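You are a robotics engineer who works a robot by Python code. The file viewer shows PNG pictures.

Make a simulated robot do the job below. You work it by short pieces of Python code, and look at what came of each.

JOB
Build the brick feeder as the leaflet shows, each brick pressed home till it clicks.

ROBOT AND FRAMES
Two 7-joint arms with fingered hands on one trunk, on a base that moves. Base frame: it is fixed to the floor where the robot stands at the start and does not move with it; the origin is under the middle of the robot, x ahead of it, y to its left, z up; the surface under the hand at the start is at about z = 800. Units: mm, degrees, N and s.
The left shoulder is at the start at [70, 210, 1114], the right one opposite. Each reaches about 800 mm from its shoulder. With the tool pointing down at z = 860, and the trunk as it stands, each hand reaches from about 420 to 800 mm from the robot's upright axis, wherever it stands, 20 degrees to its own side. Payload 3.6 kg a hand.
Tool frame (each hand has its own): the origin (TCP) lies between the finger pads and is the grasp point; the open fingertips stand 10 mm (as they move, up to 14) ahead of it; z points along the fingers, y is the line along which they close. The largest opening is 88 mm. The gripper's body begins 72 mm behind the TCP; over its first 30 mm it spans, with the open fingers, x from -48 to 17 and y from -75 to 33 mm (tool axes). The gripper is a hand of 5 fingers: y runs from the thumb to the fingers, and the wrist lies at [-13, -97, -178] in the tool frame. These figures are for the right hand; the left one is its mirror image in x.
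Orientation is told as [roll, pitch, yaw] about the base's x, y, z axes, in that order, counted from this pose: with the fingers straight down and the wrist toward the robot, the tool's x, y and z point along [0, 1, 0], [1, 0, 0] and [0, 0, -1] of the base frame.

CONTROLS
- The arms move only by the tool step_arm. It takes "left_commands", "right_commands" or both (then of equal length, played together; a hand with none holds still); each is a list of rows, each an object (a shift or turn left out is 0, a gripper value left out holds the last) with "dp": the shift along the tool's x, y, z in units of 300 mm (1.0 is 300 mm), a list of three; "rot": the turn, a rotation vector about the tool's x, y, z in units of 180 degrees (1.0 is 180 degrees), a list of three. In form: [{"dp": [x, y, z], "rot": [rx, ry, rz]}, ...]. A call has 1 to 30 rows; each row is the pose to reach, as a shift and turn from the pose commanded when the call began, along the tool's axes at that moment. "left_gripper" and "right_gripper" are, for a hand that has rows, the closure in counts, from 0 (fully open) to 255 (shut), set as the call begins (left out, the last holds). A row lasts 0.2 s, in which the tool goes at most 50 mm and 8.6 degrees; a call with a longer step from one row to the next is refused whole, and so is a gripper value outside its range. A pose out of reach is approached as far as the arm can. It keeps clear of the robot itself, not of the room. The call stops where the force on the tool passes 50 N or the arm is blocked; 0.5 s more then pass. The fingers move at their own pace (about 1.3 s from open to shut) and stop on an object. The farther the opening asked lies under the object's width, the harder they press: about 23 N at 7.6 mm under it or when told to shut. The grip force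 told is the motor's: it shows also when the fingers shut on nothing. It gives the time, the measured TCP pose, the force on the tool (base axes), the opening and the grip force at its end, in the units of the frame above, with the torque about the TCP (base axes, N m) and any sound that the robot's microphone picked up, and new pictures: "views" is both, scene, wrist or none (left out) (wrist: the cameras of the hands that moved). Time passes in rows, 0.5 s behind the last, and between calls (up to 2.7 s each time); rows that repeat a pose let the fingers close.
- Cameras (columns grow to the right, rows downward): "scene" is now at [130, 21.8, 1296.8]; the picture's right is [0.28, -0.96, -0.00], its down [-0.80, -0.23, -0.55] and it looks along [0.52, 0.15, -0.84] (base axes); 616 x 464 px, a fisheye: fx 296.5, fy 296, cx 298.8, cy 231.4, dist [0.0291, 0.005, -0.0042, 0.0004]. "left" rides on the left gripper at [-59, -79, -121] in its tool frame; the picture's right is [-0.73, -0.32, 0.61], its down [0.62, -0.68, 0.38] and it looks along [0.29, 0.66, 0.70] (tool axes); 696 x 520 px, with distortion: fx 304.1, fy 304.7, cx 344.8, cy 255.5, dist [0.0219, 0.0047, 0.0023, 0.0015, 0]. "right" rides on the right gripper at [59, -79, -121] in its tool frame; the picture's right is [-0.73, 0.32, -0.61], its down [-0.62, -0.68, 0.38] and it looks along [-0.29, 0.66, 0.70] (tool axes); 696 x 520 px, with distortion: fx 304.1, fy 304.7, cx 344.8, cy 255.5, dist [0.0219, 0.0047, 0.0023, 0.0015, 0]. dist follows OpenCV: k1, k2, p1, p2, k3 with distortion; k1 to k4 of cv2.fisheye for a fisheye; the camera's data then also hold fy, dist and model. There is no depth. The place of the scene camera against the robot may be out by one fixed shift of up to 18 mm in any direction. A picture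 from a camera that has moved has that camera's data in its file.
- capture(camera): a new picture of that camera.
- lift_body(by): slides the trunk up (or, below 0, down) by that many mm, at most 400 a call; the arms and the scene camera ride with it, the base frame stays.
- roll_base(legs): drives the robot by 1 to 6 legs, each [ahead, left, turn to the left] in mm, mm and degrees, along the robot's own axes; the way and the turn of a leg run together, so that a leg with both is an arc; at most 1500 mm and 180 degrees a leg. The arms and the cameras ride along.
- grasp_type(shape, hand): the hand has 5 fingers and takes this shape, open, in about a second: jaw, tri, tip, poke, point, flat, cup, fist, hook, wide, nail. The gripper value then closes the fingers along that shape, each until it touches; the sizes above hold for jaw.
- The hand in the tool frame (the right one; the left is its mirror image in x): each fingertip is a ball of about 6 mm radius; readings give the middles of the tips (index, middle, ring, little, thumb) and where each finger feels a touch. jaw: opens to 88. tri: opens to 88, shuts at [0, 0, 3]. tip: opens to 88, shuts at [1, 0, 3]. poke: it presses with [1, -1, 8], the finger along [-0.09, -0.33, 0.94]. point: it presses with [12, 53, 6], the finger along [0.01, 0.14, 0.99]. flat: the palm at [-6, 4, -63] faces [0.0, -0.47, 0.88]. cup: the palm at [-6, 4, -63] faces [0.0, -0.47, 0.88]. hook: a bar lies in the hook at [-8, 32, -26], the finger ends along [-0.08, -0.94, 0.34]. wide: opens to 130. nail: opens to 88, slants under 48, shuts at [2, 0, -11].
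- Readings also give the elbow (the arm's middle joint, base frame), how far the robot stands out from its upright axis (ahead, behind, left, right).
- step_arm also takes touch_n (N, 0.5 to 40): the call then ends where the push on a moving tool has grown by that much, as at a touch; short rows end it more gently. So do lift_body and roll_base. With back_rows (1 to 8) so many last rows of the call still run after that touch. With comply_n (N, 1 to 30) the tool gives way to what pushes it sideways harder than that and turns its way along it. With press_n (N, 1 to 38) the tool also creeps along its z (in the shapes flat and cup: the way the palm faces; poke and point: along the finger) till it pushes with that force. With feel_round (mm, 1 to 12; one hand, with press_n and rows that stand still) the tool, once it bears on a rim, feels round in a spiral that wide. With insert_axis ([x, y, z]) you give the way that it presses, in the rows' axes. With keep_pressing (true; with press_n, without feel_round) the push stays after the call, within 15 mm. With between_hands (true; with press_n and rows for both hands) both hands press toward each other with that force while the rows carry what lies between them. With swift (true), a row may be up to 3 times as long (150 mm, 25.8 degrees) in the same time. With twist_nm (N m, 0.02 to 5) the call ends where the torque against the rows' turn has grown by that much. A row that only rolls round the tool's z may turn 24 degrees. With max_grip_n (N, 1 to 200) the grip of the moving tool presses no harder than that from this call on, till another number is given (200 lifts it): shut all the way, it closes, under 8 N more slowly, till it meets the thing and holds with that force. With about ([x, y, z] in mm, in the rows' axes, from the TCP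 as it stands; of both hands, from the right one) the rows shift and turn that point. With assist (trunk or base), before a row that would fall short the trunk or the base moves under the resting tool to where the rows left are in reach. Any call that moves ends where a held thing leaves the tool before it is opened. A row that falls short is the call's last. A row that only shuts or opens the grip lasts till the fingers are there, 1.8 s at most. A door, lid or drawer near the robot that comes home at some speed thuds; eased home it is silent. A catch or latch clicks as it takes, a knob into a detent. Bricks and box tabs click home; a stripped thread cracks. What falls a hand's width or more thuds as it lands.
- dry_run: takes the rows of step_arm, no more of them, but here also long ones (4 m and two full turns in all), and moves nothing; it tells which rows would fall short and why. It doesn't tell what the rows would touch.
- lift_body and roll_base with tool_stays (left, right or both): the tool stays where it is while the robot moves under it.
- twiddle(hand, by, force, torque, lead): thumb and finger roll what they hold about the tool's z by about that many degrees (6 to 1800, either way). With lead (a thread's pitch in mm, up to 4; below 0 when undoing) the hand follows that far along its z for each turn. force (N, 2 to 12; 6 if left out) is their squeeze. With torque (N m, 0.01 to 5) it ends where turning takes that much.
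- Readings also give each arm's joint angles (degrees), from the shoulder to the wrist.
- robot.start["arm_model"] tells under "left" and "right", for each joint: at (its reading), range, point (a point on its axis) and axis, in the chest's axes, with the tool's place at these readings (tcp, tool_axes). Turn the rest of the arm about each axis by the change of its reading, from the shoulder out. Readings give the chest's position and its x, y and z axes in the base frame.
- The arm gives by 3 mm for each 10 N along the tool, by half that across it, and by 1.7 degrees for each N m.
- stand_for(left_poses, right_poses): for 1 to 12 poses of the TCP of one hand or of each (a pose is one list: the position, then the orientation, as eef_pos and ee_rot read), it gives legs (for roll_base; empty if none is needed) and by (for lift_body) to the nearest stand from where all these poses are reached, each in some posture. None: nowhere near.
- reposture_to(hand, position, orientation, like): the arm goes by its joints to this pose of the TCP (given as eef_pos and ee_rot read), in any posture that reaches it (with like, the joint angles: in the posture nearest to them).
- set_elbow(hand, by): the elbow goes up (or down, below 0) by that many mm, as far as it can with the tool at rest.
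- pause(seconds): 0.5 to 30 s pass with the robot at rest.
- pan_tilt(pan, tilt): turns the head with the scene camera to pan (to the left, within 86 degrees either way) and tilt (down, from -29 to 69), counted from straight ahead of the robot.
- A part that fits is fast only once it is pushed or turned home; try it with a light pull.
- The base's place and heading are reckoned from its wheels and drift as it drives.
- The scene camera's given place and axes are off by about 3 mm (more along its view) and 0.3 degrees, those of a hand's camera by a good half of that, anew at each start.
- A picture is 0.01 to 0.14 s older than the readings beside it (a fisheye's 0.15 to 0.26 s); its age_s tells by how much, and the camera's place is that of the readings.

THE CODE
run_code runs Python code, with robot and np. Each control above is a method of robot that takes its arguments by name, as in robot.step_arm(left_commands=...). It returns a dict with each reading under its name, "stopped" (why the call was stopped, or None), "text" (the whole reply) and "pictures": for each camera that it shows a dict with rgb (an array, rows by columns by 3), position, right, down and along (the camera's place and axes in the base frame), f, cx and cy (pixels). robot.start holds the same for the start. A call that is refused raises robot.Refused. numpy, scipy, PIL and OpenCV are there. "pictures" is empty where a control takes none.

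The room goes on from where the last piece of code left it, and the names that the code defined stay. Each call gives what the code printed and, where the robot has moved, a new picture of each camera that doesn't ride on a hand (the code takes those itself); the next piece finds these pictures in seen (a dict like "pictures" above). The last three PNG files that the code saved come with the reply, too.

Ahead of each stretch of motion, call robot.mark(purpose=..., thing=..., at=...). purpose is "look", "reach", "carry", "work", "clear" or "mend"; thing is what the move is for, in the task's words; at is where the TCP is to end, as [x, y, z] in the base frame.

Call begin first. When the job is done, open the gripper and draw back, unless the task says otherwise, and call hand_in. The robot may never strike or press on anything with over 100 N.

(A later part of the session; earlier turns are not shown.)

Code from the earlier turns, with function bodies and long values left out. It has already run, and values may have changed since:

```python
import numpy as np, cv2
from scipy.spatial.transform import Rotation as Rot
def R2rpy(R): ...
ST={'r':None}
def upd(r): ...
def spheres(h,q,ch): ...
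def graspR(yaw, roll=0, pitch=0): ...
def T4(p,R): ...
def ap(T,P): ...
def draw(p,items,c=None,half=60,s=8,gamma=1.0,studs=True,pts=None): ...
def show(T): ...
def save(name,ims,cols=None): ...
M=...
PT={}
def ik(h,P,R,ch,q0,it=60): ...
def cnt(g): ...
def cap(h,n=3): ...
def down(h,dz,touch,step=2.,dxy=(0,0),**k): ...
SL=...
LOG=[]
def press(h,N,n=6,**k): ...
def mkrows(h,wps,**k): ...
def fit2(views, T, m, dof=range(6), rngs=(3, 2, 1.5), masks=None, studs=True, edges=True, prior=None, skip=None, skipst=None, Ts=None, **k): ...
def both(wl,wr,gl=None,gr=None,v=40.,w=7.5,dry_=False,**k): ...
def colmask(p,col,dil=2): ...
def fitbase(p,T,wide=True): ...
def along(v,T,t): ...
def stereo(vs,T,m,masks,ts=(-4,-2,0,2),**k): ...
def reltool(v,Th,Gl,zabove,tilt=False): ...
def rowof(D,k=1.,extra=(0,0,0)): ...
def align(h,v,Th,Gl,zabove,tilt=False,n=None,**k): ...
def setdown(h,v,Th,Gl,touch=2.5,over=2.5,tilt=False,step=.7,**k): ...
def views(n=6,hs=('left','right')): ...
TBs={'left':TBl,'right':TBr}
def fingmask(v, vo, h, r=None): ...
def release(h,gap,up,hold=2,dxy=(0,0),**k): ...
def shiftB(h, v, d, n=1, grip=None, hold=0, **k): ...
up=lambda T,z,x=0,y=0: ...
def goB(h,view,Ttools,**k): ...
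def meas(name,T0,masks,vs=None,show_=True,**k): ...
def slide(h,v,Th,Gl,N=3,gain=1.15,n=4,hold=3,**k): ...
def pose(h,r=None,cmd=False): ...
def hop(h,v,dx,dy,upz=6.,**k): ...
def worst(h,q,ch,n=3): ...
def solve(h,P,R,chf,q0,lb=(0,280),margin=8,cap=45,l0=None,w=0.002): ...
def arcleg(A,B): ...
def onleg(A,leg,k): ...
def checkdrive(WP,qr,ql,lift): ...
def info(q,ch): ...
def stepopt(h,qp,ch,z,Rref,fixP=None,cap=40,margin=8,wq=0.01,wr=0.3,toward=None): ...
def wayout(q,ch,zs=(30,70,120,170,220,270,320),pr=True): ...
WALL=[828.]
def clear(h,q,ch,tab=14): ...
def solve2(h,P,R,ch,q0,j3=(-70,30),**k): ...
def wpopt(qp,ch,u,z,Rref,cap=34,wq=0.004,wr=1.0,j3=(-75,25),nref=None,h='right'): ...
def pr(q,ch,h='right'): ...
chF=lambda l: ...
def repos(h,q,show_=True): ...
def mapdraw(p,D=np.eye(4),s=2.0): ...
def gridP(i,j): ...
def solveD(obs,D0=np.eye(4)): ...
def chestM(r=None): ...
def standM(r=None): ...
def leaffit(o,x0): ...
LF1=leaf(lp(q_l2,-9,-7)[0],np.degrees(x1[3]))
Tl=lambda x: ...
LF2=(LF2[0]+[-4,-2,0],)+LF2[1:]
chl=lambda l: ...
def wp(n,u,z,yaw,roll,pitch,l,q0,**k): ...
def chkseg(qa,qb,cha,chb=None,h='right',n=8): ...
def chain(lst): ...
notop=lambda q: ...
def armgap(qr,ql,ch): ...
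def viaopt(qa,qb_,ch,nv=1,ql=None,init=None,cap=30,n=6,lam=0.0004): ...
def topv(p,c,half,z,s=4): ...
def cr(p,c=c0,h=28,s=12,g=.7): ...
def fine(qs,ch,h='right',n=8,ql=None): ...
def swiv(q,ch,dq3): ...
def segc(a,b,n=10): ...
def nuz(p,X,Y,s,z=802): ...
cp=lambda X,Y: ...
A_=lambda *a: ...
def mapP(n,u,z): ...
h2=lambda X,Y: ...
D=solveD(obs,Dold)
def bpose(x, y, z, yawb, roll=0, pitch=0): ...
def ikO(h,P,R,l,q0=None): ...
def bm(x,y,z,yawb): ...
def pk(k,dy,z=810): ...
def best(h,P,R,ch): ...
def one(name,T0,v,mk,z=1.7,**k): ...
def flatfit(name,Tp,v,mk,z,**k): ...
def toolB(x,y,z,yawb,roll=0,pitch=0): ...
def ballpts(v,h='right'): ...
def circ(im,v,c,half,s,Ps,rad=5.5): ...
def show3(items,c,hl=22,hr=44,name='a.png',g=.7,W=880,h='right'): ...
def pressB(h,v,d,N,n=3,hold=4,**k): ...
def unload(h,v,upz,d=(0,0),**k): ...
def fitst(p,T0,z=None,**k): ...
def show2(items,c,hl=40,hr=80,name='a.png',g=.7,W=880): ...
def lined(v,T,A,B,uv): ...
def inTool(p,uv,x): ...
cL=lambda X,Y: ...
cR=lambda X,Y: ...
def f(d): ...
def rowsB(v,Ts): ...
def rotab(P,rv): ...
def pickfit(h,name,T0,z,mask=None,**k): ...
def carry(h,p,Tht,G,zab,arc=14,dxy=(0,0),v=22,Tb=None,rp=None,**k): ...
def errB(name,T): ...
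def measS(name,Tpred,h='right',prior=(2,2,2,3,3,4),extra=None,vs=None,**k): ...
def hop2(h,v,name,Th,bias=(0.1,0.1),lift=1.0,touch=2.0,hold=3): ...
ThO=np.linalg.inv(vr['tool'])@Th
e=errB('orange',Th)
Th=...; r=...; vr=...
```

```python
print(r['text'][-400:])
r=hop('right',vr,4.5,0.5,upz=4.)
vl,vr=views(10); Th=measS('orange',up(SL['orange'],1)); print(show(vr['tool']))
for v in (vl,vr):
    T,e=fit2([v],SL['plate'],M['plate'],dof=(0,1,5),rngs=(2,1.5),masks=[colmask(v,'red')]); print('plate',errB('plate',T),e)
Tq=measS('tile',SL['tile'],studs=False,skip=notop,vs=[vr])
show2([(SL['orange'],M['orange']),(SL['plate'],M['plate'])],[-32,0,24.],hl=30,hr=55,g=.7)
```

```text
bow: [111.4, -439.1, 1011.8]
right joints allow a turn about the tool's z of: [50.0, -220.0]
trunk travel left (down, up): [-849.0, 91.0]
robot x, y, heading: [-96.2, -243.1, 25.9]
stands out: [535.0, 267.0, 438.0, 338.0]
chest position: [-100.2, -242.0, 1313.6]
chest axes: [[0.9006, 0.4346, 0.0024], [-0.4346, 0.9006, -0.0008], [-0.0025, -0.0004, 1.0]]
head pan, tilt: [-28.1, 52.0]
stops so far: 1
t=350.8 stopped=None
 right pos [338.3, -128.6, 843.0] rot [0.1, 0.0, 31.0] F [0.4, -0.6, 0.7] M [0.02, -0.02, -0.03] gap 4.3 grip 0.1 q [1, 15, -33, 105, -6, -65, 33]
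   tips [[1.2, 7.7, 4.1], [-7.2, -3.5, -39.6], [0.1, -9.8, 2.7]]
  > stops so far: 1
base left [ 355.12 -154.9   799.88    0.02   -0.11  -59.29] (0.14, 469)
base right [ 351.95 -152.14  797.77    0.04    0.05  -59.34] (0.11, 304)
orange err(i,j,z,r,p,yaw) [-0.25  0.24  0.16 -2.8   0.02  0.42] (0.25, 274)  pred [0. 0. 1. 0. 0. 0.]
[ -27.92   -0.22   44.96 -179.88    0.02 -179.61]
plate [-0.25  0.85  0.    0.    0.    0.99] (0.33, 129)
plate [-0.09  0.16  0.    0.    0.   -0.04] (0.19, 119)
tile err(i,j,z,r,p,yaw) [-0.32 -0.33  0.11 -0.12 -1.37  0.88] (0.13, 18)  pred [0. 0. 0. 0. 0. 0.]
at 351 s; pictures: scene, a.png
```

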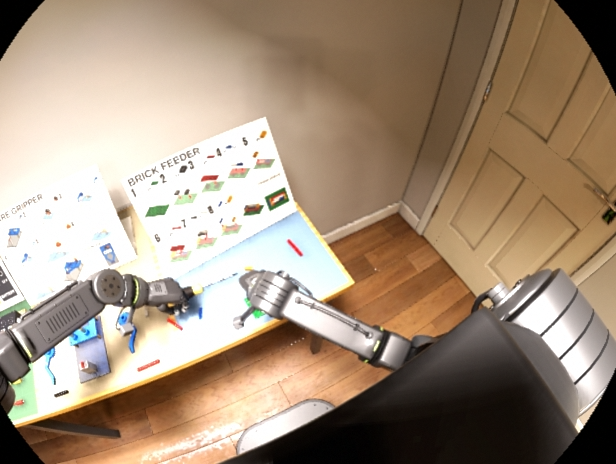

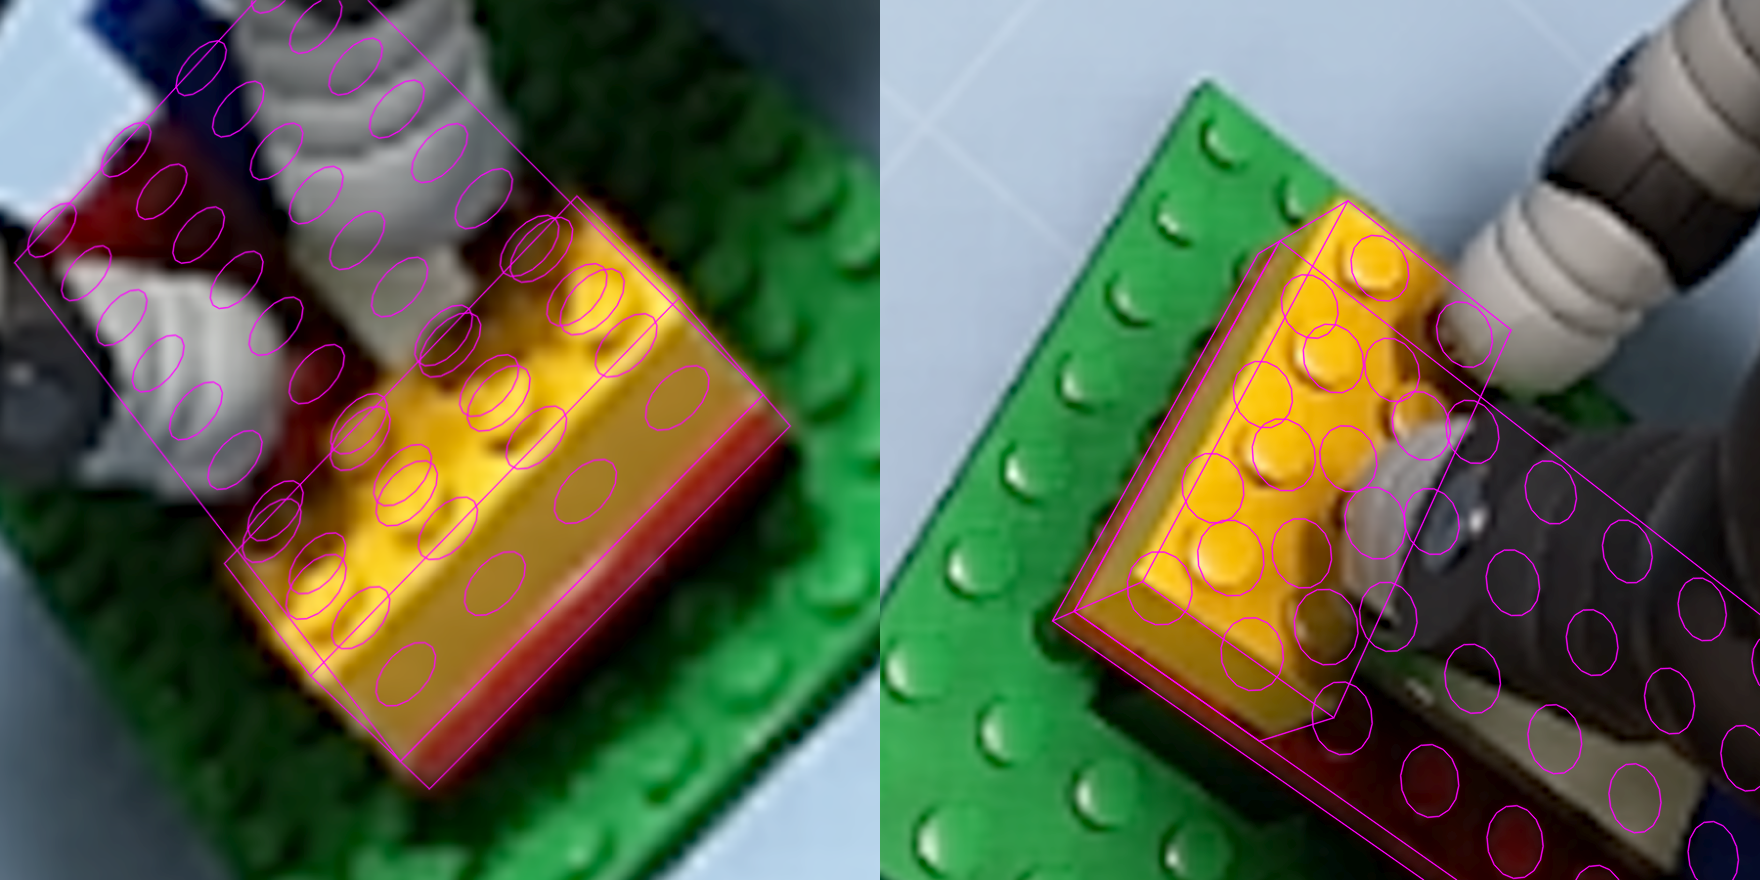

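```python
r=press('right',36,n=13)
vl,vr=views(8); Th=measS('orange',SL['orange']); print(show(vr['tool']))
show2([(SL['orange'],M['orange'])],[-32,0,24.],hl=30,hr=55,g=.7)
```

```text
t=354.0 stopped=None
 right pos [339.8, -131.3, 838.1] rot [0.4, 0.0, 31.1] F [-1.8, -5.6, 36.3] M [-0.19, 0.42, 0.07] gap 2.4 grip 0.0 q [2, 15, -33, 102, -6, -64, 33]
   tips [[1.2, 7.7, 4.1], [-7.2, -3.5, -39.6], [-0.5, -8.1, 3.6]]
  > right_mean force: [-2.63, -3.81, 29.0]
  > right_touch: [-, -, -, -, [0.7, -11.2, 10.4]]
  > stops so far: 1
base left [ 353.47 -155.74  801.13    0.03   -0.15  -59.36] (0.14, 430)
base right [ 352.92 -150.51  798.48    0.01    0.02  -59.47] (0.12, 303)
orange err(i,j,z,r,p,yaw) [-0.2   0.14 -0.13  1.37 -1.13  0.34] (0.22, 263)  pred [0. 0. 0. 0. 0. 0.]
[ -27.37   -0.47   38.62  179.98   -0.13 -179.4 ]
at 354 s; pictures: scene, a.png
```

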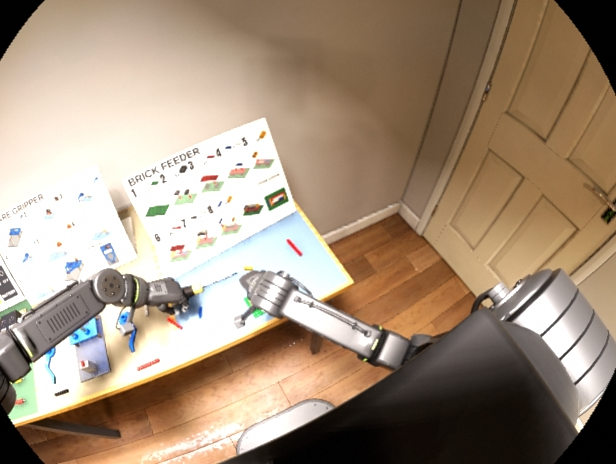

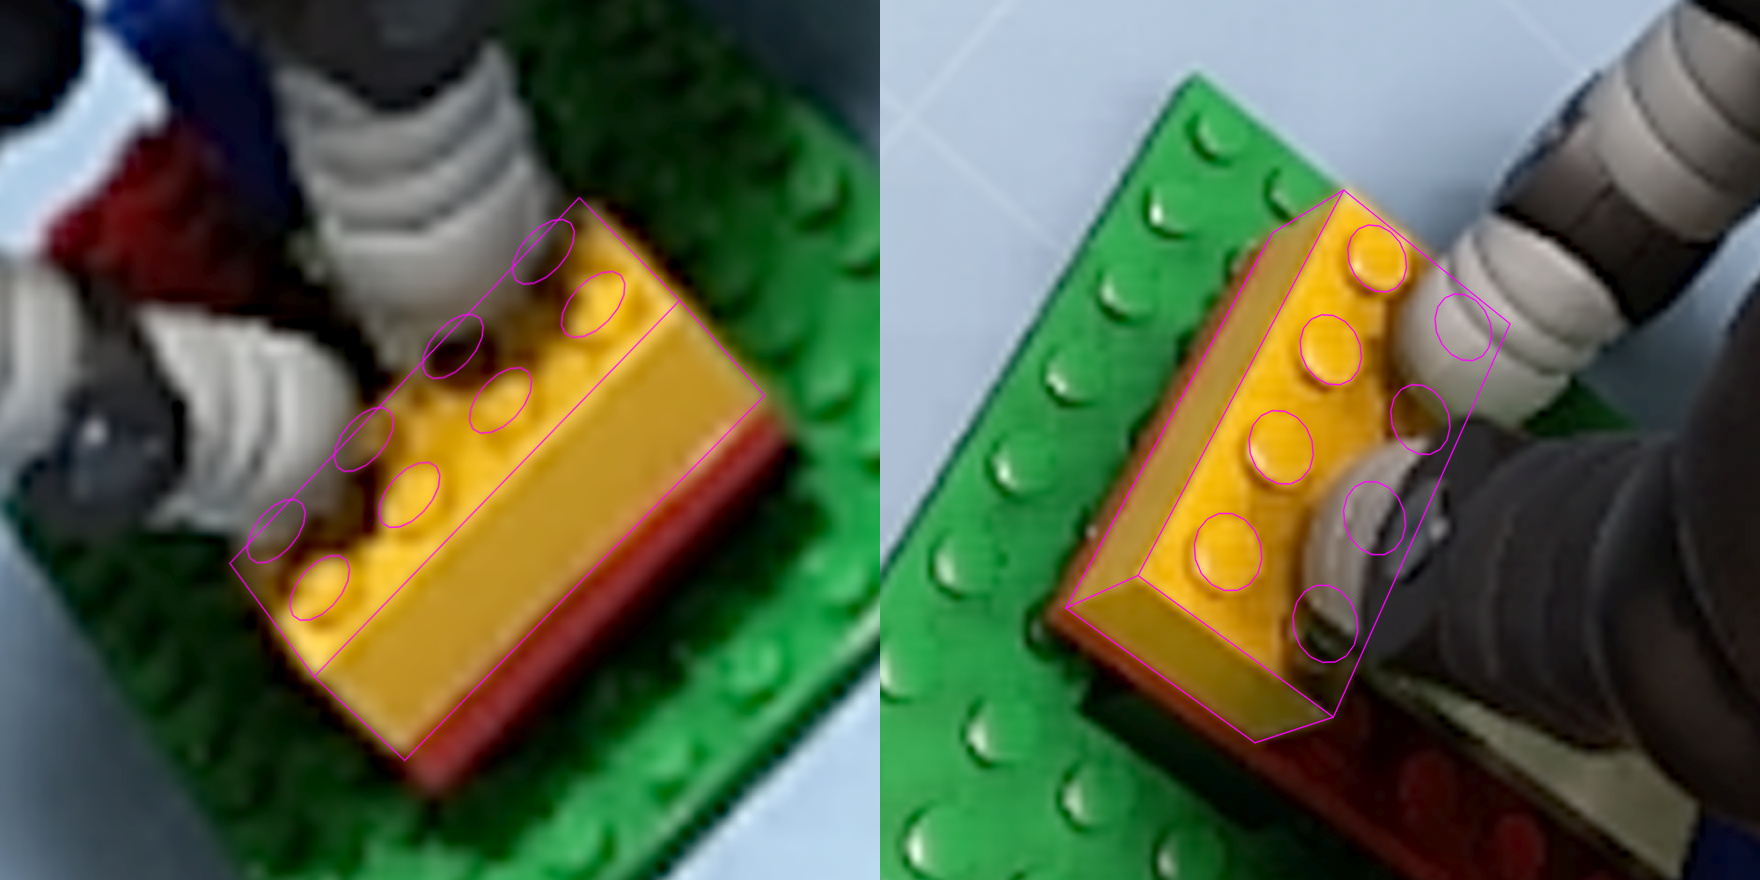

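```python
import inspect
print(LOG[-1]); print(LOG[-2])
vl,vr=views(8)
print(show(vr['tool']))
for k in SL: print(k,show(SL[k]))
show2([(SL['orange'],M['orange'])],(-32,0,22),hl=45,hr=90)
save('b.png',[vl['rgb'],vr['rgb']])
```

```text
time: 354.0
left_eef_pos: [291.5, 38.9, 871.5]
left_ee_rot: [0.2, -0.4, -62.1]
left_wrist_force: [-0.5, 0.0, 0.7]
left_mean force: [0.03, -0.04, 0.07]
left_moment: [0.0, 0.01, 0.02]
left_finger_gap: 5.5
left_grasp_force: 0.0
left_shape: tip
left_fingertips: [[-1.0, 9.3, 3.0], [6.8, -2.3, -39.4], [21.5, -6.0, -45.3], [30.0, -6.2, -52.2], [-0.2, -10.3, 3.3]]
left_joint angles: [61.9, 36.0, -97.2, 81.5, 104.6, -37.8, -59.5]
left_elbow: [16.4, 218.9, 1185.8]
right_eef_pos: [339.8, -131.3, 838.1]
right_ee_rot: [0.4, 0.0, 31.1]
right_wrist_force: [-1.8, -5.6, 36.3]
right_mean force: [-2.63, -3.81, 29.0]
right_moment: [-0.19, 0.42, 0.07]
right_finger_gap: 2.4
right_grasp_force: 0.0
right_shape: tip
right_fingertips: [[1.2, 7.7, 4.1], [-7.2, -3.5, -39.6], [-20.6, -5.5, -46.7], [-30.3, -7.5, -52.2], [-0.5, -8.1, 3.6]]
right_touch: [-, -, -, -, [0.7, -11.2, 10.4]]
right_joint angles: [1.6, 14.7, -32.7, 102.5, -5.6, -63.6, 32.9]
right_elbow: [115.0, -442.3, 1013.4]
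right joints allow a turn about the tool's z of: [50.0, -210.0]
trunk travel left (down, up): [-849.0, 91.0]
robot x, y, heading: [-96.2, -243.1, 25.9]
stands out: [535.0, 267.0, 437.0, 341.0]
chest position: [-100.0, -243.0, 1312.9]
chest axes: [[0.9006, 0.4346, 0.0022], [-0.4346, 0.9006, -0.0003], [-0.0021, -0.0007, 1.0]]
head pan, tilt: [-28.1, 52.0]
stops so far: 1
time: 350.8
left_eef_pos: [294.1, 40.2, 868.8]
left_ee_rot: [0.0, -0.5, -62.1]
left_wrist_force: [0.8, -0.1, 0.8]
left_moment: [-0.05, -0.01, 0.0]
left_finger_gap: 5.5
left_grasp_force: 0.1
left_shape: tip
left_fingertips: [[-1.0, 9.3, 3.0], [6.8, -2.3, -39.4], [21.5, -6.0, -45.3], [30.0, -6.2, -52.2], [-0.2, -10.3, 3.3]]
left_joint angles: [62.1, 36.2, -97.4, 82.0, 104.4, -37.6, -59.1]
left_elbow: [16.3, 220.0, 1186.8]
right_eef_pos: [338.3, -128.6, 843.0]
right_ee_rot: [0.1, 0.0, 31.0]
right_wrist_force: [0.4, -0.6, 0.7]
right_moment: [0.02, -0.02, -0.03]
right_finger_gap: 4.3
right_grasp_force: 0.1
right_shape: tip
right_fingertips: [[1.2, 7.7, 4.1], [-7.2, -3.5, -39.6], [-20.6, -5.5, -46.7], [-30.3, -7.5, -52.2], [0.1, -9.8, 2.7]]
right_joint angles: [1.2, 15.0, -32.8, 104.8, -5.9, -65.4, 33.0]
right_elbow: [111.1, -446.9, 1014.2]
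right joints allow a turn about the tool's z of: [40.0, -220.0]
trunk travel left (down, up): [-849.0, 91.0]
robot x, y, heading: [-96.2, -243.1, 25.9]
stands out: [539.0, 267.0, 439.0, 342.0]
chest position: [-94.0, -239.8, 1313.1]
chest axes: [[0.9006, 0.4347, -0.0026], [-0.4347, 0.9006, -0.0002], [0.0023, 0.0013, 1.0]]
head pan, tilt: [-28.1, 52.0]
stops so far: 1
base left [ 353.51 -155.78  801.1     0.03   -0.16  -59.35] (0.14, 427)
base right [ 352.92 -150.52  798.47    0.02    0.02  -59.48] (0.11, 308)
[ -27.37   -0.47   38.62  179.98   -0.13 -179.4 ]
blackB [-24.   -4.    3.2   0.    0.   90. ]
blackA [24.  -4.   3.2  0.   0.  90. ]
plate [ 0.   0.  12.8  0.   0.   0. ]
tile [-8. -4. 16.  0.  0.  0.]
slope [24. -4. 16.  0.  0.  0.]
orange [-32.   0.  16.   0.   0.  90.]
redN [  8. -12.  16.   0.   0.   0.]
redF [ 8.  4. 16.  0.  0.  0.]
black6 [  8.  -12.   25.6   0.    0.    0. ]
white [ 8.   4.  25.6  0.   0.   0. ]
blue [-36.    0.   25.6   0.    0.   90. ]
or3 [36.  -4.  25.6  0.   0.  90. ]
at 354 s; pictures: a.png, b.png
```

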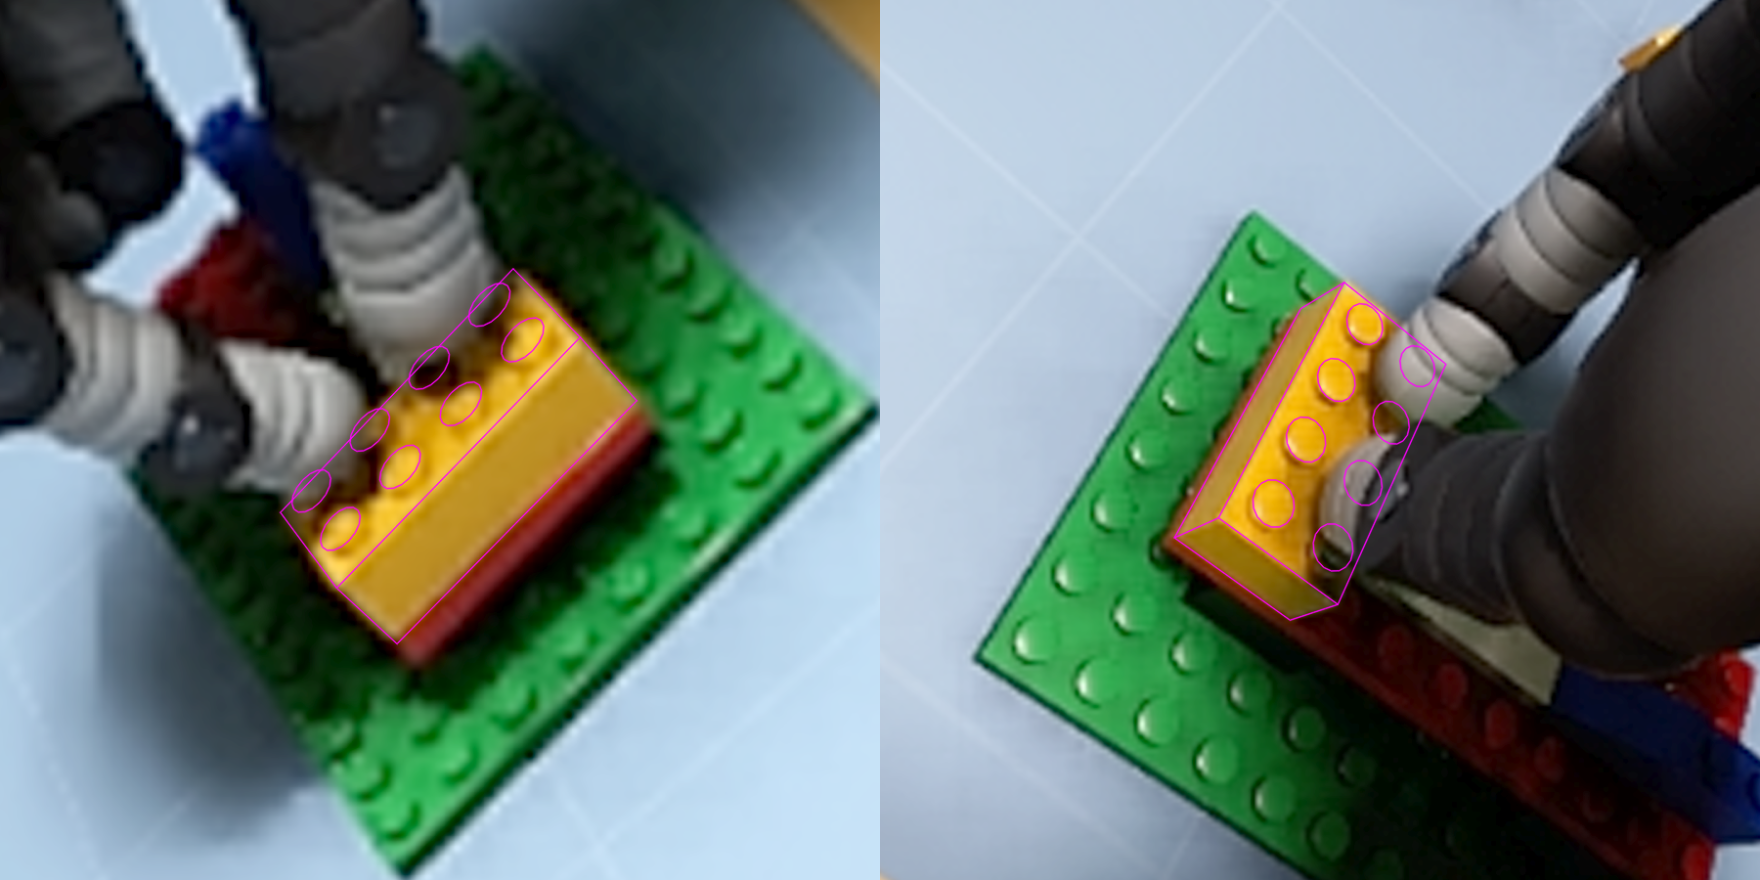

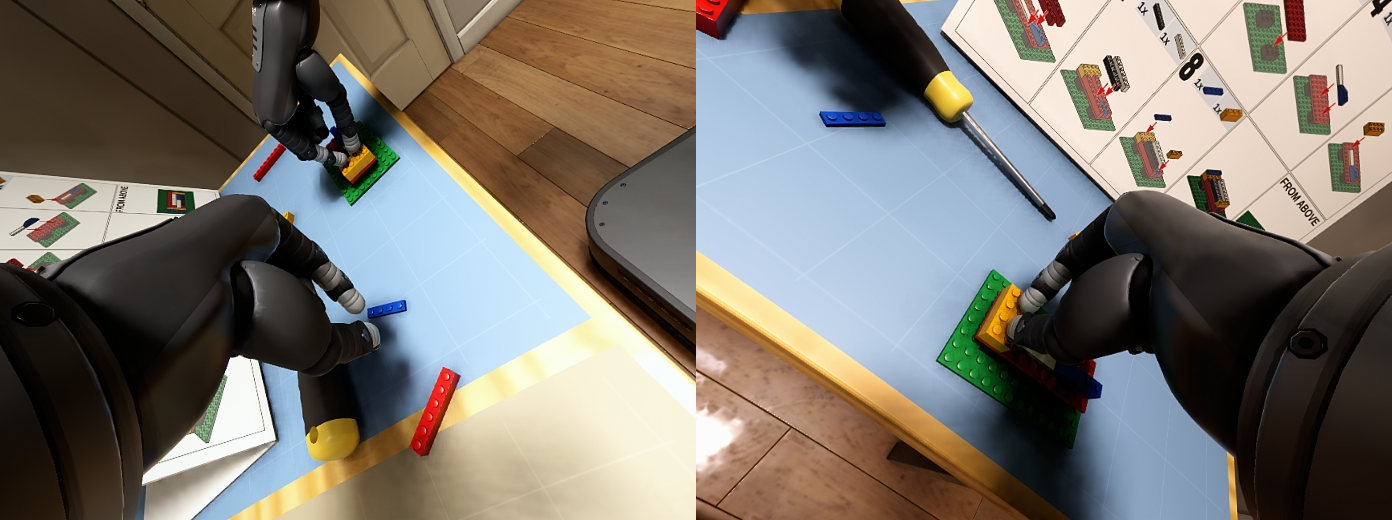

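```python
for i,t in enumerate(LOG):
    L=t.split('\n')
    ex=[l for l in L if 'heard' in l or 'press' in l or 'sank' in l]
    if ex:
        print(i,L[0],[l for l in L if 'wrist_force' in l],ex)
print(len(LOG))
for t in LOG[-8:]:
    L=t.split('\n'); print(L[0],[l for l in L if l.startswith('right_') and any(k in l for k in('eef','force','gap','touch'))])
T=measS('orange',SL['orange'])
```

```text
1 time: 67.3 ['left_wrist_force: [0.6, 0.3, 0.1]', 'right_wrist_force: [-0.8, -3.9, 30.9]'] ['heard: click']
17 time: 102.1 ['left_wrist_force: [3.2, 0.7, 32.5]', 'right_wrist_force: [0.1, 0.1, -0.3]'] ['heard: click']
29 time: 138.7 ['left_wrist_force: [-5.3, 0.8, 36.9]', 'right_wrist_force: [0.5, -0.2, 0.3]'] ['heard: click']
46 time: 179.8 ['left_wrist_force: [-0.4, 0.2, -0.7]', 'right_wrist_force: [0.5, -0.1, 0.2]'] ['heard: thud']
96 time: 282.0 ['left_wrist_force: [0.2, -0.6, 0.3]', 'right_wrist_force: [-4.2, 1.1, 32.7]'] ['heard: click']
120 time: 326.5 ['left_wrist_force: [0.7, -0.6, 0.3]', 'right_wrist_force: [0.5, -6.6, 32.6]'] ['heard: click']
134
time: 338.3 ['right_eef_pos: [331.0, -123.7, 828.3]', 'right_wrist_force: [-0.2, -0.4, 1.7]', 'right_finger_gap: 25.3', 'right_grasp_force: 6.9', 'right_touch: [[-0.1, 16.4, 3.2], -, -, -, [0.6, -15.4, 2.8]]']
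time: 339.9 ['right_eef_pos: [332.9, -126.0, 828.1]', 'right_wrist_force: [-0.5, 0.1, 2.6]', 'right_mean force: [-0.7, 0.64, 2.51]', 'right_finger_gap: 25.3', 'right_grasp_force: 6.8', 'right_touch: [[0.0, 16.0, 2.3], -, -, -, [0.5, -15.6, 3.7]]']
time: 342.8 ['right_eef_pos: [332.7, -126.7, 828.7]', 'right_wrist_force: [-0.5, -1.2, 1.2]', 'right_finger_gap: 25.3', 'right_grasp_force: 6.6', 'right_touch: [[-0.2, 16.2, 3.3], -, -, -, [-0.7, -15.9, 2.5]]']
time: 344.9 ['right_eef_pos: [332.0, -127.9, 839.6]', 'right_wrist_force: [-0.1, -0.1, -1.0]', 'right_finger_gap: 37.6', 'right_grasp_force: 0.2']
time: 346.4 ['right_eef_pos: [334.9, -127.4, 840.2]', 'right_wrist_force: [-0.6, 0.2, -0.1]', 'right_mean force: [-0.01, 0.05, 0.14]', 'right_finger_gap: 5.6', 'right_grasp_force: 0.0']
time: 349.5 ['right_eef_pos: [333.5, -127.5, 838.8]', 'right_wrist_force: [-4.3, -3.3, 35.9]', 'right_mean force: [-3.14, -2.46, 28.41]', 'right_finger_gap: 1.0', 'right_grasp_force: 0.1', 'right_touch: [[3.0, 9.6, 9.6], -, -, -, [2.0, -11.4, 9.5]]']
time: 350.8 ['right_eef_pos: [338.3, -128.6, 843.0]', 'right_wrist_force: [0.4, -0.6, 0.7]', 'right_finger_gap: 4.3', 'right_grasp_force: 0.1']
time: 354.0 ['right_eef_pos: [339.8, -131.3, 838.1]', 'right_wrist_force: [-1.8, -5.6, 36.3]', 'right_mean force: [-2.63, -3.81, 29.0]', 'right_finger_gap: 2.4', 'right_grasp_force: 0.0', 'right_touch: [-, -, -, -, [0.7, -11.2, 10.4]]']
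orange err(i,j,z,r,p,yaw) [-0.2   0.14 -0.12  1.35 -1.13  0.35] (0.22, 263)  pred [0. 0. 0. 0. 0. 0.]
at 354 s; pictures: none, as the robot has not moved
```

```python
Pb=ap(TBs['right'],np.array([[-31,17,38.]]))[0]
robot.mark(purpose='work',thing='orange 2x4 brick',at=[float(x) for x in Pb])
r=hop('right',vr,-3.0,16.5,upz=4.)
vl,vr=views(4); print(show(vr['tool']))
T=measS('orange',SL['orange'])
show2([(SL['orange'],M['orange'])],(-32,0,22),hl=45,hr=90)
```

```text
t=355.5 stopped=None
 right pos [351.8, -117.4, 841.7] rot [0.2, 0.1, 31.0] F [0.3, -0.2, -0.1] M [-0.01, 0.03, 0.02] gap 3.9 grip 0.0 q [4, 13, -33, 101, -6, -65, 32]
   tips [[0.7, 7.6, 3.3], [-7.2, -3.5, -39.6], [0.9, -8.3, 2.2]]
  > stops so far: 1
base left [ 353.76 -151.19  801.25    0.03   -0.14  -60.28] (0.13, 480)
base right [ 351.1  -149.69  798.      0.01    0.06  -60.42] (0.1, 328)
[ -29.81   15.66   42.89 -179.97    0.11 -178.55]
orange err(i,j,z,r,p,yaw) [-0.06 -0.01 -0.03  0.69 -0.5   0.21] (0.19, 285)  pred [0. 0. 0. 0. 0. 0.]
at 355 s; pictures: scene, a.png
```

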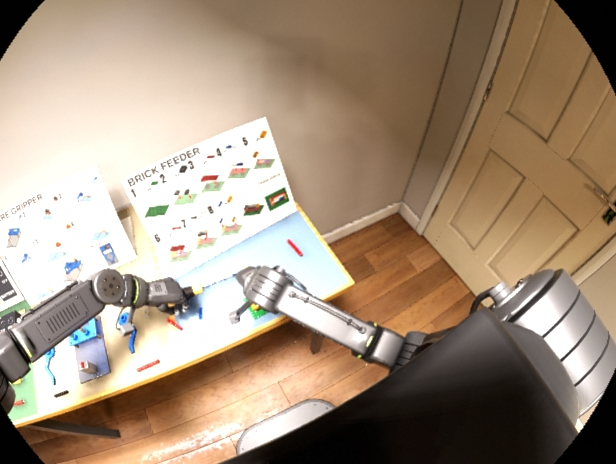

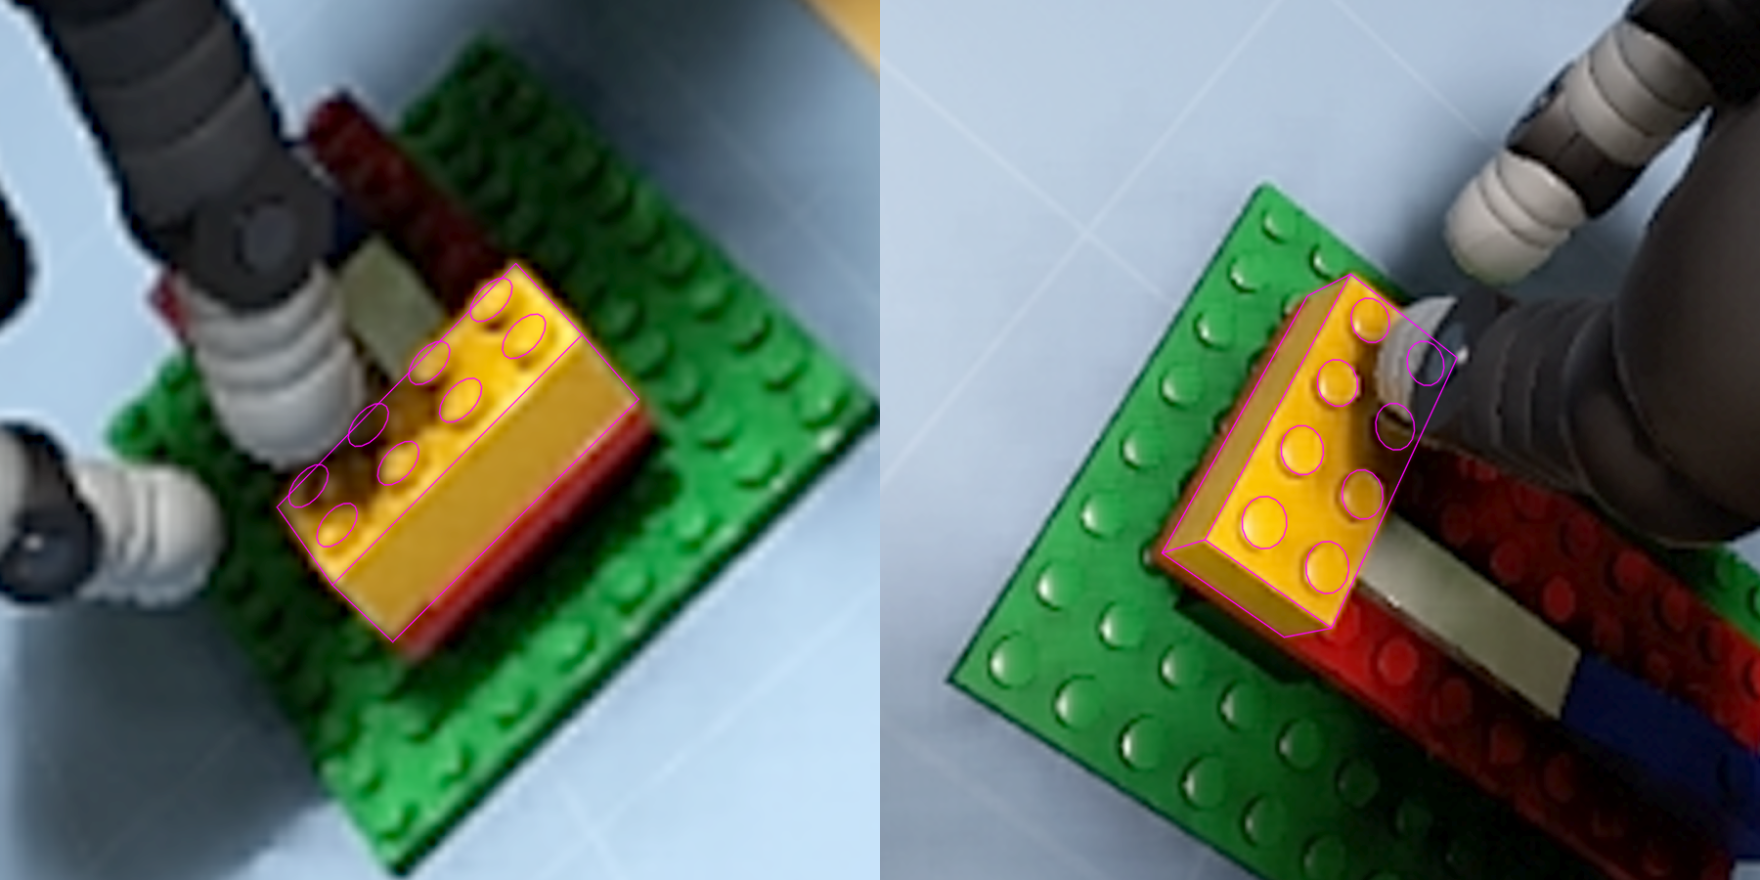

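```python
r=press('right',37,n=14); print([l for l in r['text'].split('\n') if 'touch' in l or 'mean' in l])
vl,vr=views(6); print(show(vr['tool']))
T=measS('orange',SL['orange'])
show2([(SL['orange'],M['orange'])],(-32,0,22),hl=45,hr=90)
```

```text
t=358.9 stopped=None
 right pos [350.9, -117.0, 834.9] rot [0.4, 0.0, 31.2] F [-1.4, -3.9, 35.1] M [-0.15, 0.38, 0.05] gap 5.6 grip 0.1 q [4, 13, -32, 99, -5, -63, 32]
   tips [[0.7, 7.6, 3.3], [-7.2, -3.5, -39.6], [0.0, -7.3, 1.5]]
  > right_mean force: [-3.02, -3.36, 30.32]
  > right_touch: [-, -, -, -, [3.3, -10.9, 9.7]]
  > heard: click
  > stops so far: 1
['left_mean force: [-0.19, -0.02, 0.01]', 'right_mean force: [-3.02, -3.36, 30.32]', 'right_touch: [-, -, -, -, [3.3, -10.9, 9.7]]']
base left [ 353.6  -153.29  799.9    -0.01   -0.12  -59.56] (0.15, 476)
base right [ 351.75 -152.    799.21    0.01    0.06  -59.66] (0.1, 332)
[ -30.43   17.64   36.16  179.94   -0.24 -179.13]
orange err(i,j,z,r,p,yaw) [-0.11  0.06 -0.35  0.79  1.    0.2 ] (0.2, 269)  pred [0. 0. 0. 0. 0. 0.]
at 359 s; pictures: scene, a.png
```

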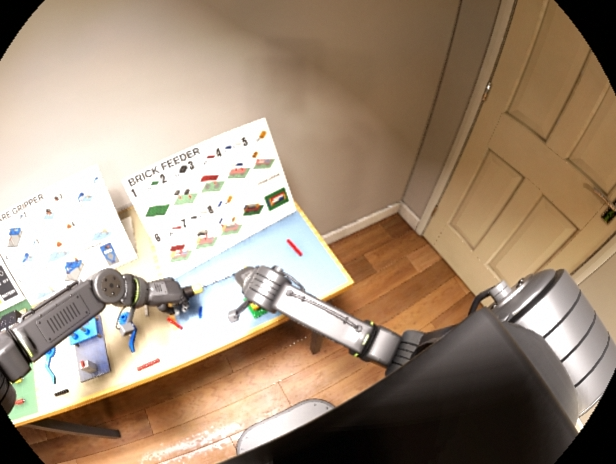

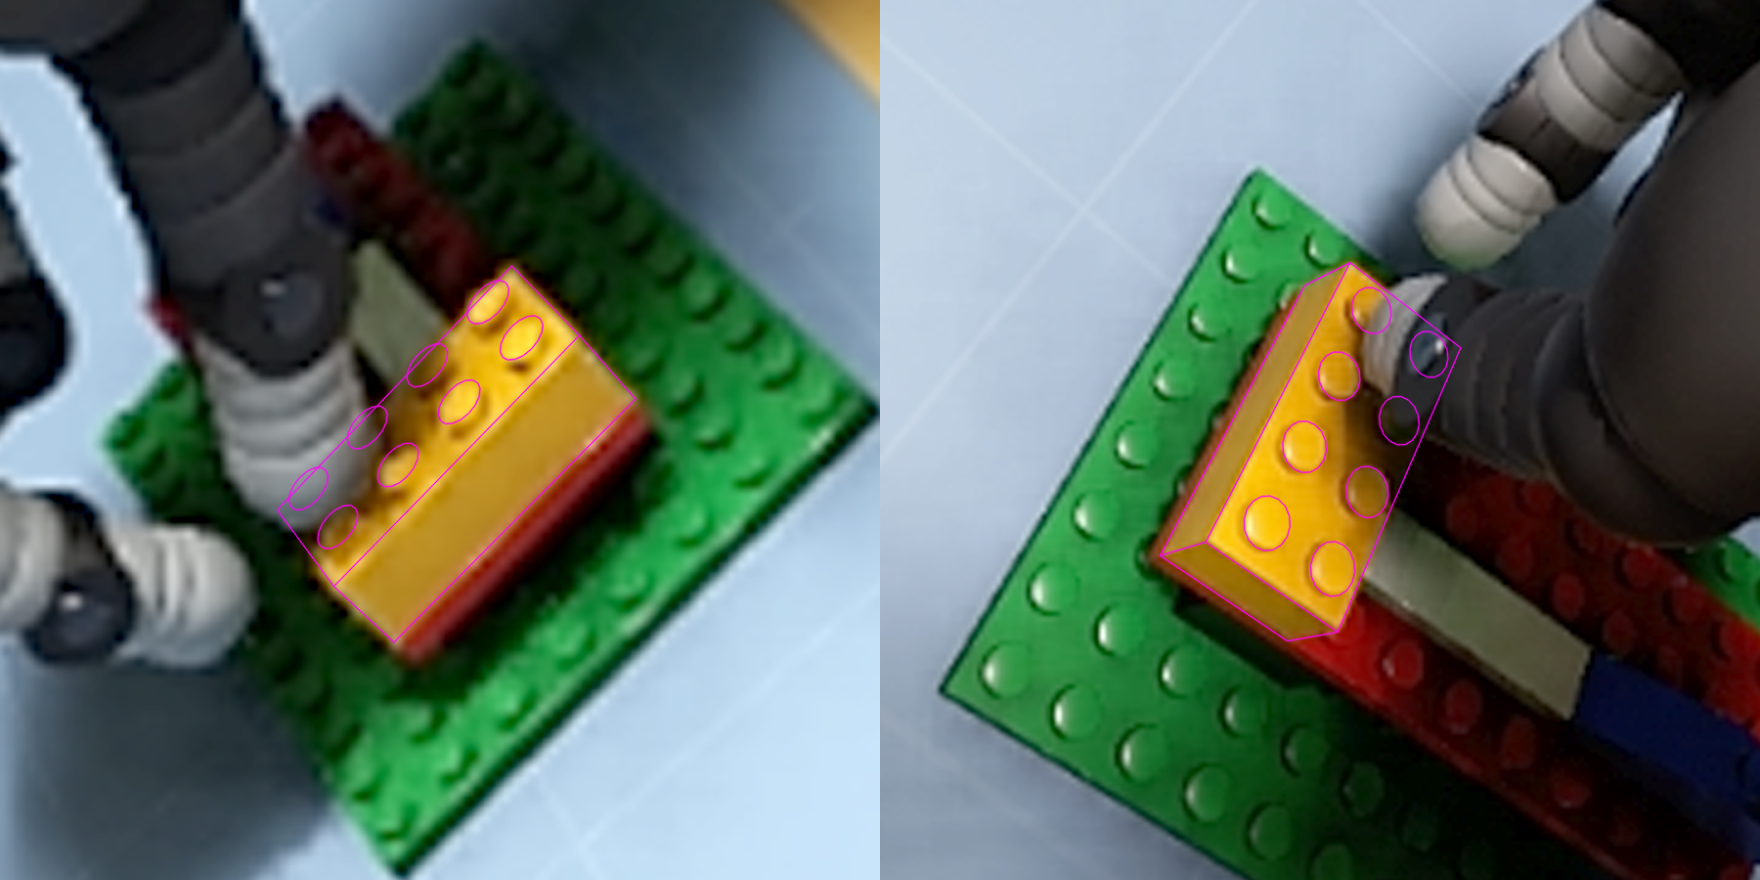

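```python
def toolW(j,z,lean,i=5,h='right'):
    # crosswise tool over the wall in the plate's frame; lean>0: top of the hand leans toward +j
    R0=np.array([[-1,0,0],[0,1,0],[0,0,-1.]]); return T4([i,j,z],Rot.from_euler('x',-lean,degrees=True).as_matrix()@R0)
Tb=TBs['right']
for h in ('right','left'):
  for j,lean in ((-12,0),(4,0),(-14,-18),(6,18)):
    W=Tb@toolW(j,30,lean); s=''
    for l in (80,120,160,200,250,290):
        q,mg=best(h,W[:3,3],W[:3,:3],chl(l))[:2]; s+=' | %d: %5.1f'%(l,mg)
    print(h,j,lean,np.round(R2rpy(W[:3,:3])),s, np.round(best(h,W[:3,3],W[:3,:3],chl(200))[0]))
for h,nm,yw in (('right','redA',0),('left','redB',0),('left','white',1),('left','black6',1),('left','blue',1),('right','or3',1),('right','blue',1)):
    T=D@PT[nm]; a=show(T)[5]
    for y in ([a+90,a-90] if not yw else [a,a-180,a+180]):
        if abs(y)>150: continue
        s=''
        for l in (60,80,120,160,200):
            s+=' | %d: %5.1f'%(l,best(h,np.r_[T[:2,3],811],graspR(y),chl(l))[1])
        print(h,nm,np.round(T[:2,3]),round(y),s)
```

```text
right -12 0 [ 0. -0. 30.]  | 80:  11.3 | 120:  11.6 | 160:  14.7 | 200:  20.7 | 250:  29.9 | 290:  37.4 [ -4.  19. -31. 106.  -4. -60.  31.]
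right 4 0 [ 0. -0. 30.]  | 80:  13.1 | 120:  13.4 | 160:  16.2 | 200:  20.8 | 250:  30.0 | 290:  37.6 [ 28.  39. -74. 104.   3. -60.  71.]
right -14 -18 [  0. -18.  30.]  | 80:  14.8 | 120:  21.8 | 160:  29.4 | 200:  37.9 | 250:  42.4 | 290:  44.0 [-10.  25. -37. 106. -29. -41.  55.]
right 6 18 [ 0. 18. 30.]  | 80:  21.4 | 120:  22.4 | 160:  23.7 | 200:  25.0 | 250:  27.6 | 290:  31.5 [  60.   35. -106.   96.   38.  -56.   76.]
left -12 0 [ 0. -0. 30.]  | 80:   7.3 | 120:   1.1 | 160:   4.8 | 200:   8.4 | 250:  12.0 | 290:  10.7 [ 10. -14. -50.  74. -34. -73.  63.]
left 4 0 [ 0. -0. 30.]  | 80:   8.2 | 120:   1.0 | 160:   4.8 | 200:   8.5 | 250:  12.8 | 290:   9.8 [ 13. -13. -52.  72. -30. -73.  65.]
left -14 -18 [  0. -18.  30.]  | 80:   4.7 | 120:   7.4 | 160:   9.4 | 200:  10.6 | 250:  10.4 | 290:   6.6 [  5. -12. -56.  72. -57. -66.  79.]
left 6 18 [ 0. 18. 30.]  | 80:  16.1 | 120:  15.9 | 160:  15.9 | 200:  15.5 | 250:  13.7 | 290:   6.6 [  62.   -7. -112.   64.   50.  -64.   98.]
right redA [ 508. -237.] 124  | 60:  17.7 | 80:  17.9 | 120:  17.6 | 160:  14.9 | 200: -99.0
right redA [ 508. -237.] -56  | 60:   5.1 | 80:   5.6 | 120:   6.6 | 160:   8.0 | 200:   7.0
left redB [172. 132.] 27  | 60:   8.4 | 80:  11.4 | 120:  15.8 | 160:  20.6 | 200:  27.7
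left white [325. 171.] 17  | 60:  28.1 | 80:  29.1 | 120:  31.7 | 160:  35.2 | 200:  40.4
left black6 [ 57. 391.] -66  | 60:   8.6 | 80:   9.9 | 120:  11.3 | 160:  10.3 | 200:   2.1
left black6 [ 57. 391.] 114  | 60:   4.3 | 80:   5.8 | 120:   9.1 | 160:  13.0 | 200:  17.0
left blue [317.  11.] 2  | 60:  21.4 | 80:  21.6 | 120:  23.3 | 160:  26.9 | 200:  31.6
right or3 [ 445. -109.] 81  | 60:  47.7 | 80:  47.3 | 120:  48.6 | 160:  53.4 | 200:  53.8
right or3 [ 445. -109.] -99  | 60: -99.0 | 80: -99.0 | 120: -99.0 | 160: -99.0 | 200: -99.0
right blue [317.  11.] 2  | 60:  -4.2 | 80:  -2.4 | 120:   1.2 | 160:   4.8 | 200:   8.2
at 359 s; pictures: none, as the robot has not moved
```

```python
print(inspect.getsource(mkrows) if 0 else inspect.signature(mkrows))
pR,RR=pose('right'); pL,RL=pose('left')
Pobs=ap(TBs['right'],np.array([[160,62,68.]]))[0]; print(Pobs)
TB_=D@PT['redB']; print(show(TB_))
wr=[(pR+[0,0,14],RR),(pR+[12,-8,40],[0,0,38]),(Pobs+[-30,20,8],[0,0,105]),(Pobs,[0,0,122])]
wl=[(np.r_[(pL[:2]+TB_[:2,3])/2,880],[0,0,-15]),(np.r_[TB_[:2,3],850],[0,0,27])]
rr=both(wl,wr,dry_=True)
ch=chl(200)
q,mg=best('right',Pobs,graspR(122),ch)[:2]; print(np.round(q),mg); 
qn=np.array(ST['r']['right_joint angles']); q2=ik('right',Pobs,graspR(122),ch,qn); print(np.round(q2[0]),q2[1])
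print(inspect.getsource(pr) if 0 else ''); pr(q,ch)
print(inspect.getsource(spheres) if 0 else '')
print(D, LF1, LF2, WALL)
```

```text
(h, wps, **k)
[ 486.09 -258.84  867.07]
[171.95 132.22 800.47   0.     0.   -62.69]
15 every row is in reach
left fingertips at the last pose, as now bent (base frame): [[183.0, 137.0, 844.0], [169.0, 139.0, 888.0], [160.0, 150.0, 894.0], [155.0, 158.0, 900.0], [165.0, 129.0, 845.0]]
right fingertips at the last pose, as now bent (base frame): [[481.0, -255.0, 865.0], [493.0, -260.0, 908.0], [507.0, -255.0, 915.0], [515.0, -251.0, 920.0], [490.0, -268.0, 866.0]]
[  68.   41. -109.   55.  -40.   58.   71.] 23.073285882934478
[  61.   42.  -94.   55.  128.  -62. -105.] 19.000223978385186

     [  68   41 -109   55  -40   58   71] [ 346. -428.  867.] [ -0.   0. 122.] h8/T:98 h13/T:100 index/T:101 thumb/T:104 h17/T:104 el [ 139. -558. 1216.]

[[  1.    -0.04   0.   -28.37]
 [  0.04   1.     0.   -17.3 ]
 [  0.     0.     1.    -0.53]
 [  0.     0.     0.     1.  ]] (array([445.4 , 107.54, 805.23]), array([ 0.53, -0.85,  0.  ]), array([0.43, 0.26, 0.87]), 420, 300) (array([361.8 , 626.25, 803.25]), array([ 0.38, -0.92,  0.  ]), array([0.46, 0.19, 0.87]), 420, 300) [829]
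at 359 s; pictures: scene
```

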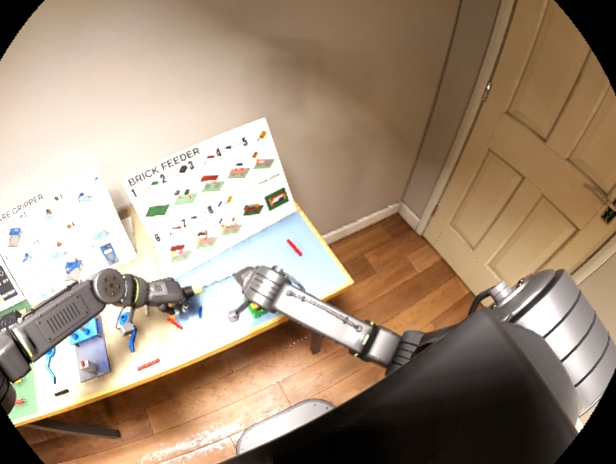

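```python
robot.mark(purpose='reach',thing='red 1x8 brick',at=[float(TB_[0,3]),float(TB_[1,3]),813.])
r=both(wl,wr,gl=cnt(26),gr=cnt(26))
p=cap('left',6); pR_=cap('right',6)
save('a.png',[draw(p,[(TB_,M['redB'])],half=110,s=4,gamma=.7)])
save('b.png',[p['rgb'],pR_['rgb']])
```

```text
t=362.6 stopped=None
 left pos [173.9, 132.7, 847.9] rot [0.2, 0.2, 26.7] F [0.3, 0.5, -0.6] M [-0.01, -0.03, -0.03] gap 23.0 grip 0.1 q [27, 57, -74, 114, 4, -58, 80]
   tips [[0.0, 19.0, 3.8], [6.8, -2.3, -39.4], [-0.3, -18.9, 3.2]]
 right pos [485.6, -262.8, 868.9] rot [0.0, 0.0, 121.9] F [-0.7, -0.2, -0.1] M [-0.01, 0.01, 0.02] gap 24.4 grip 0.1 q [43, 37, -50, 54, 95, -77, -98]
   tips [[-0.5, 18.9, 2.9], [-7.2, -3.5, -39.6], [0.2, -19.3, 3.1]]
  > stops so far: 1
at 363 s; pictures: scene, a.png, b.png
```

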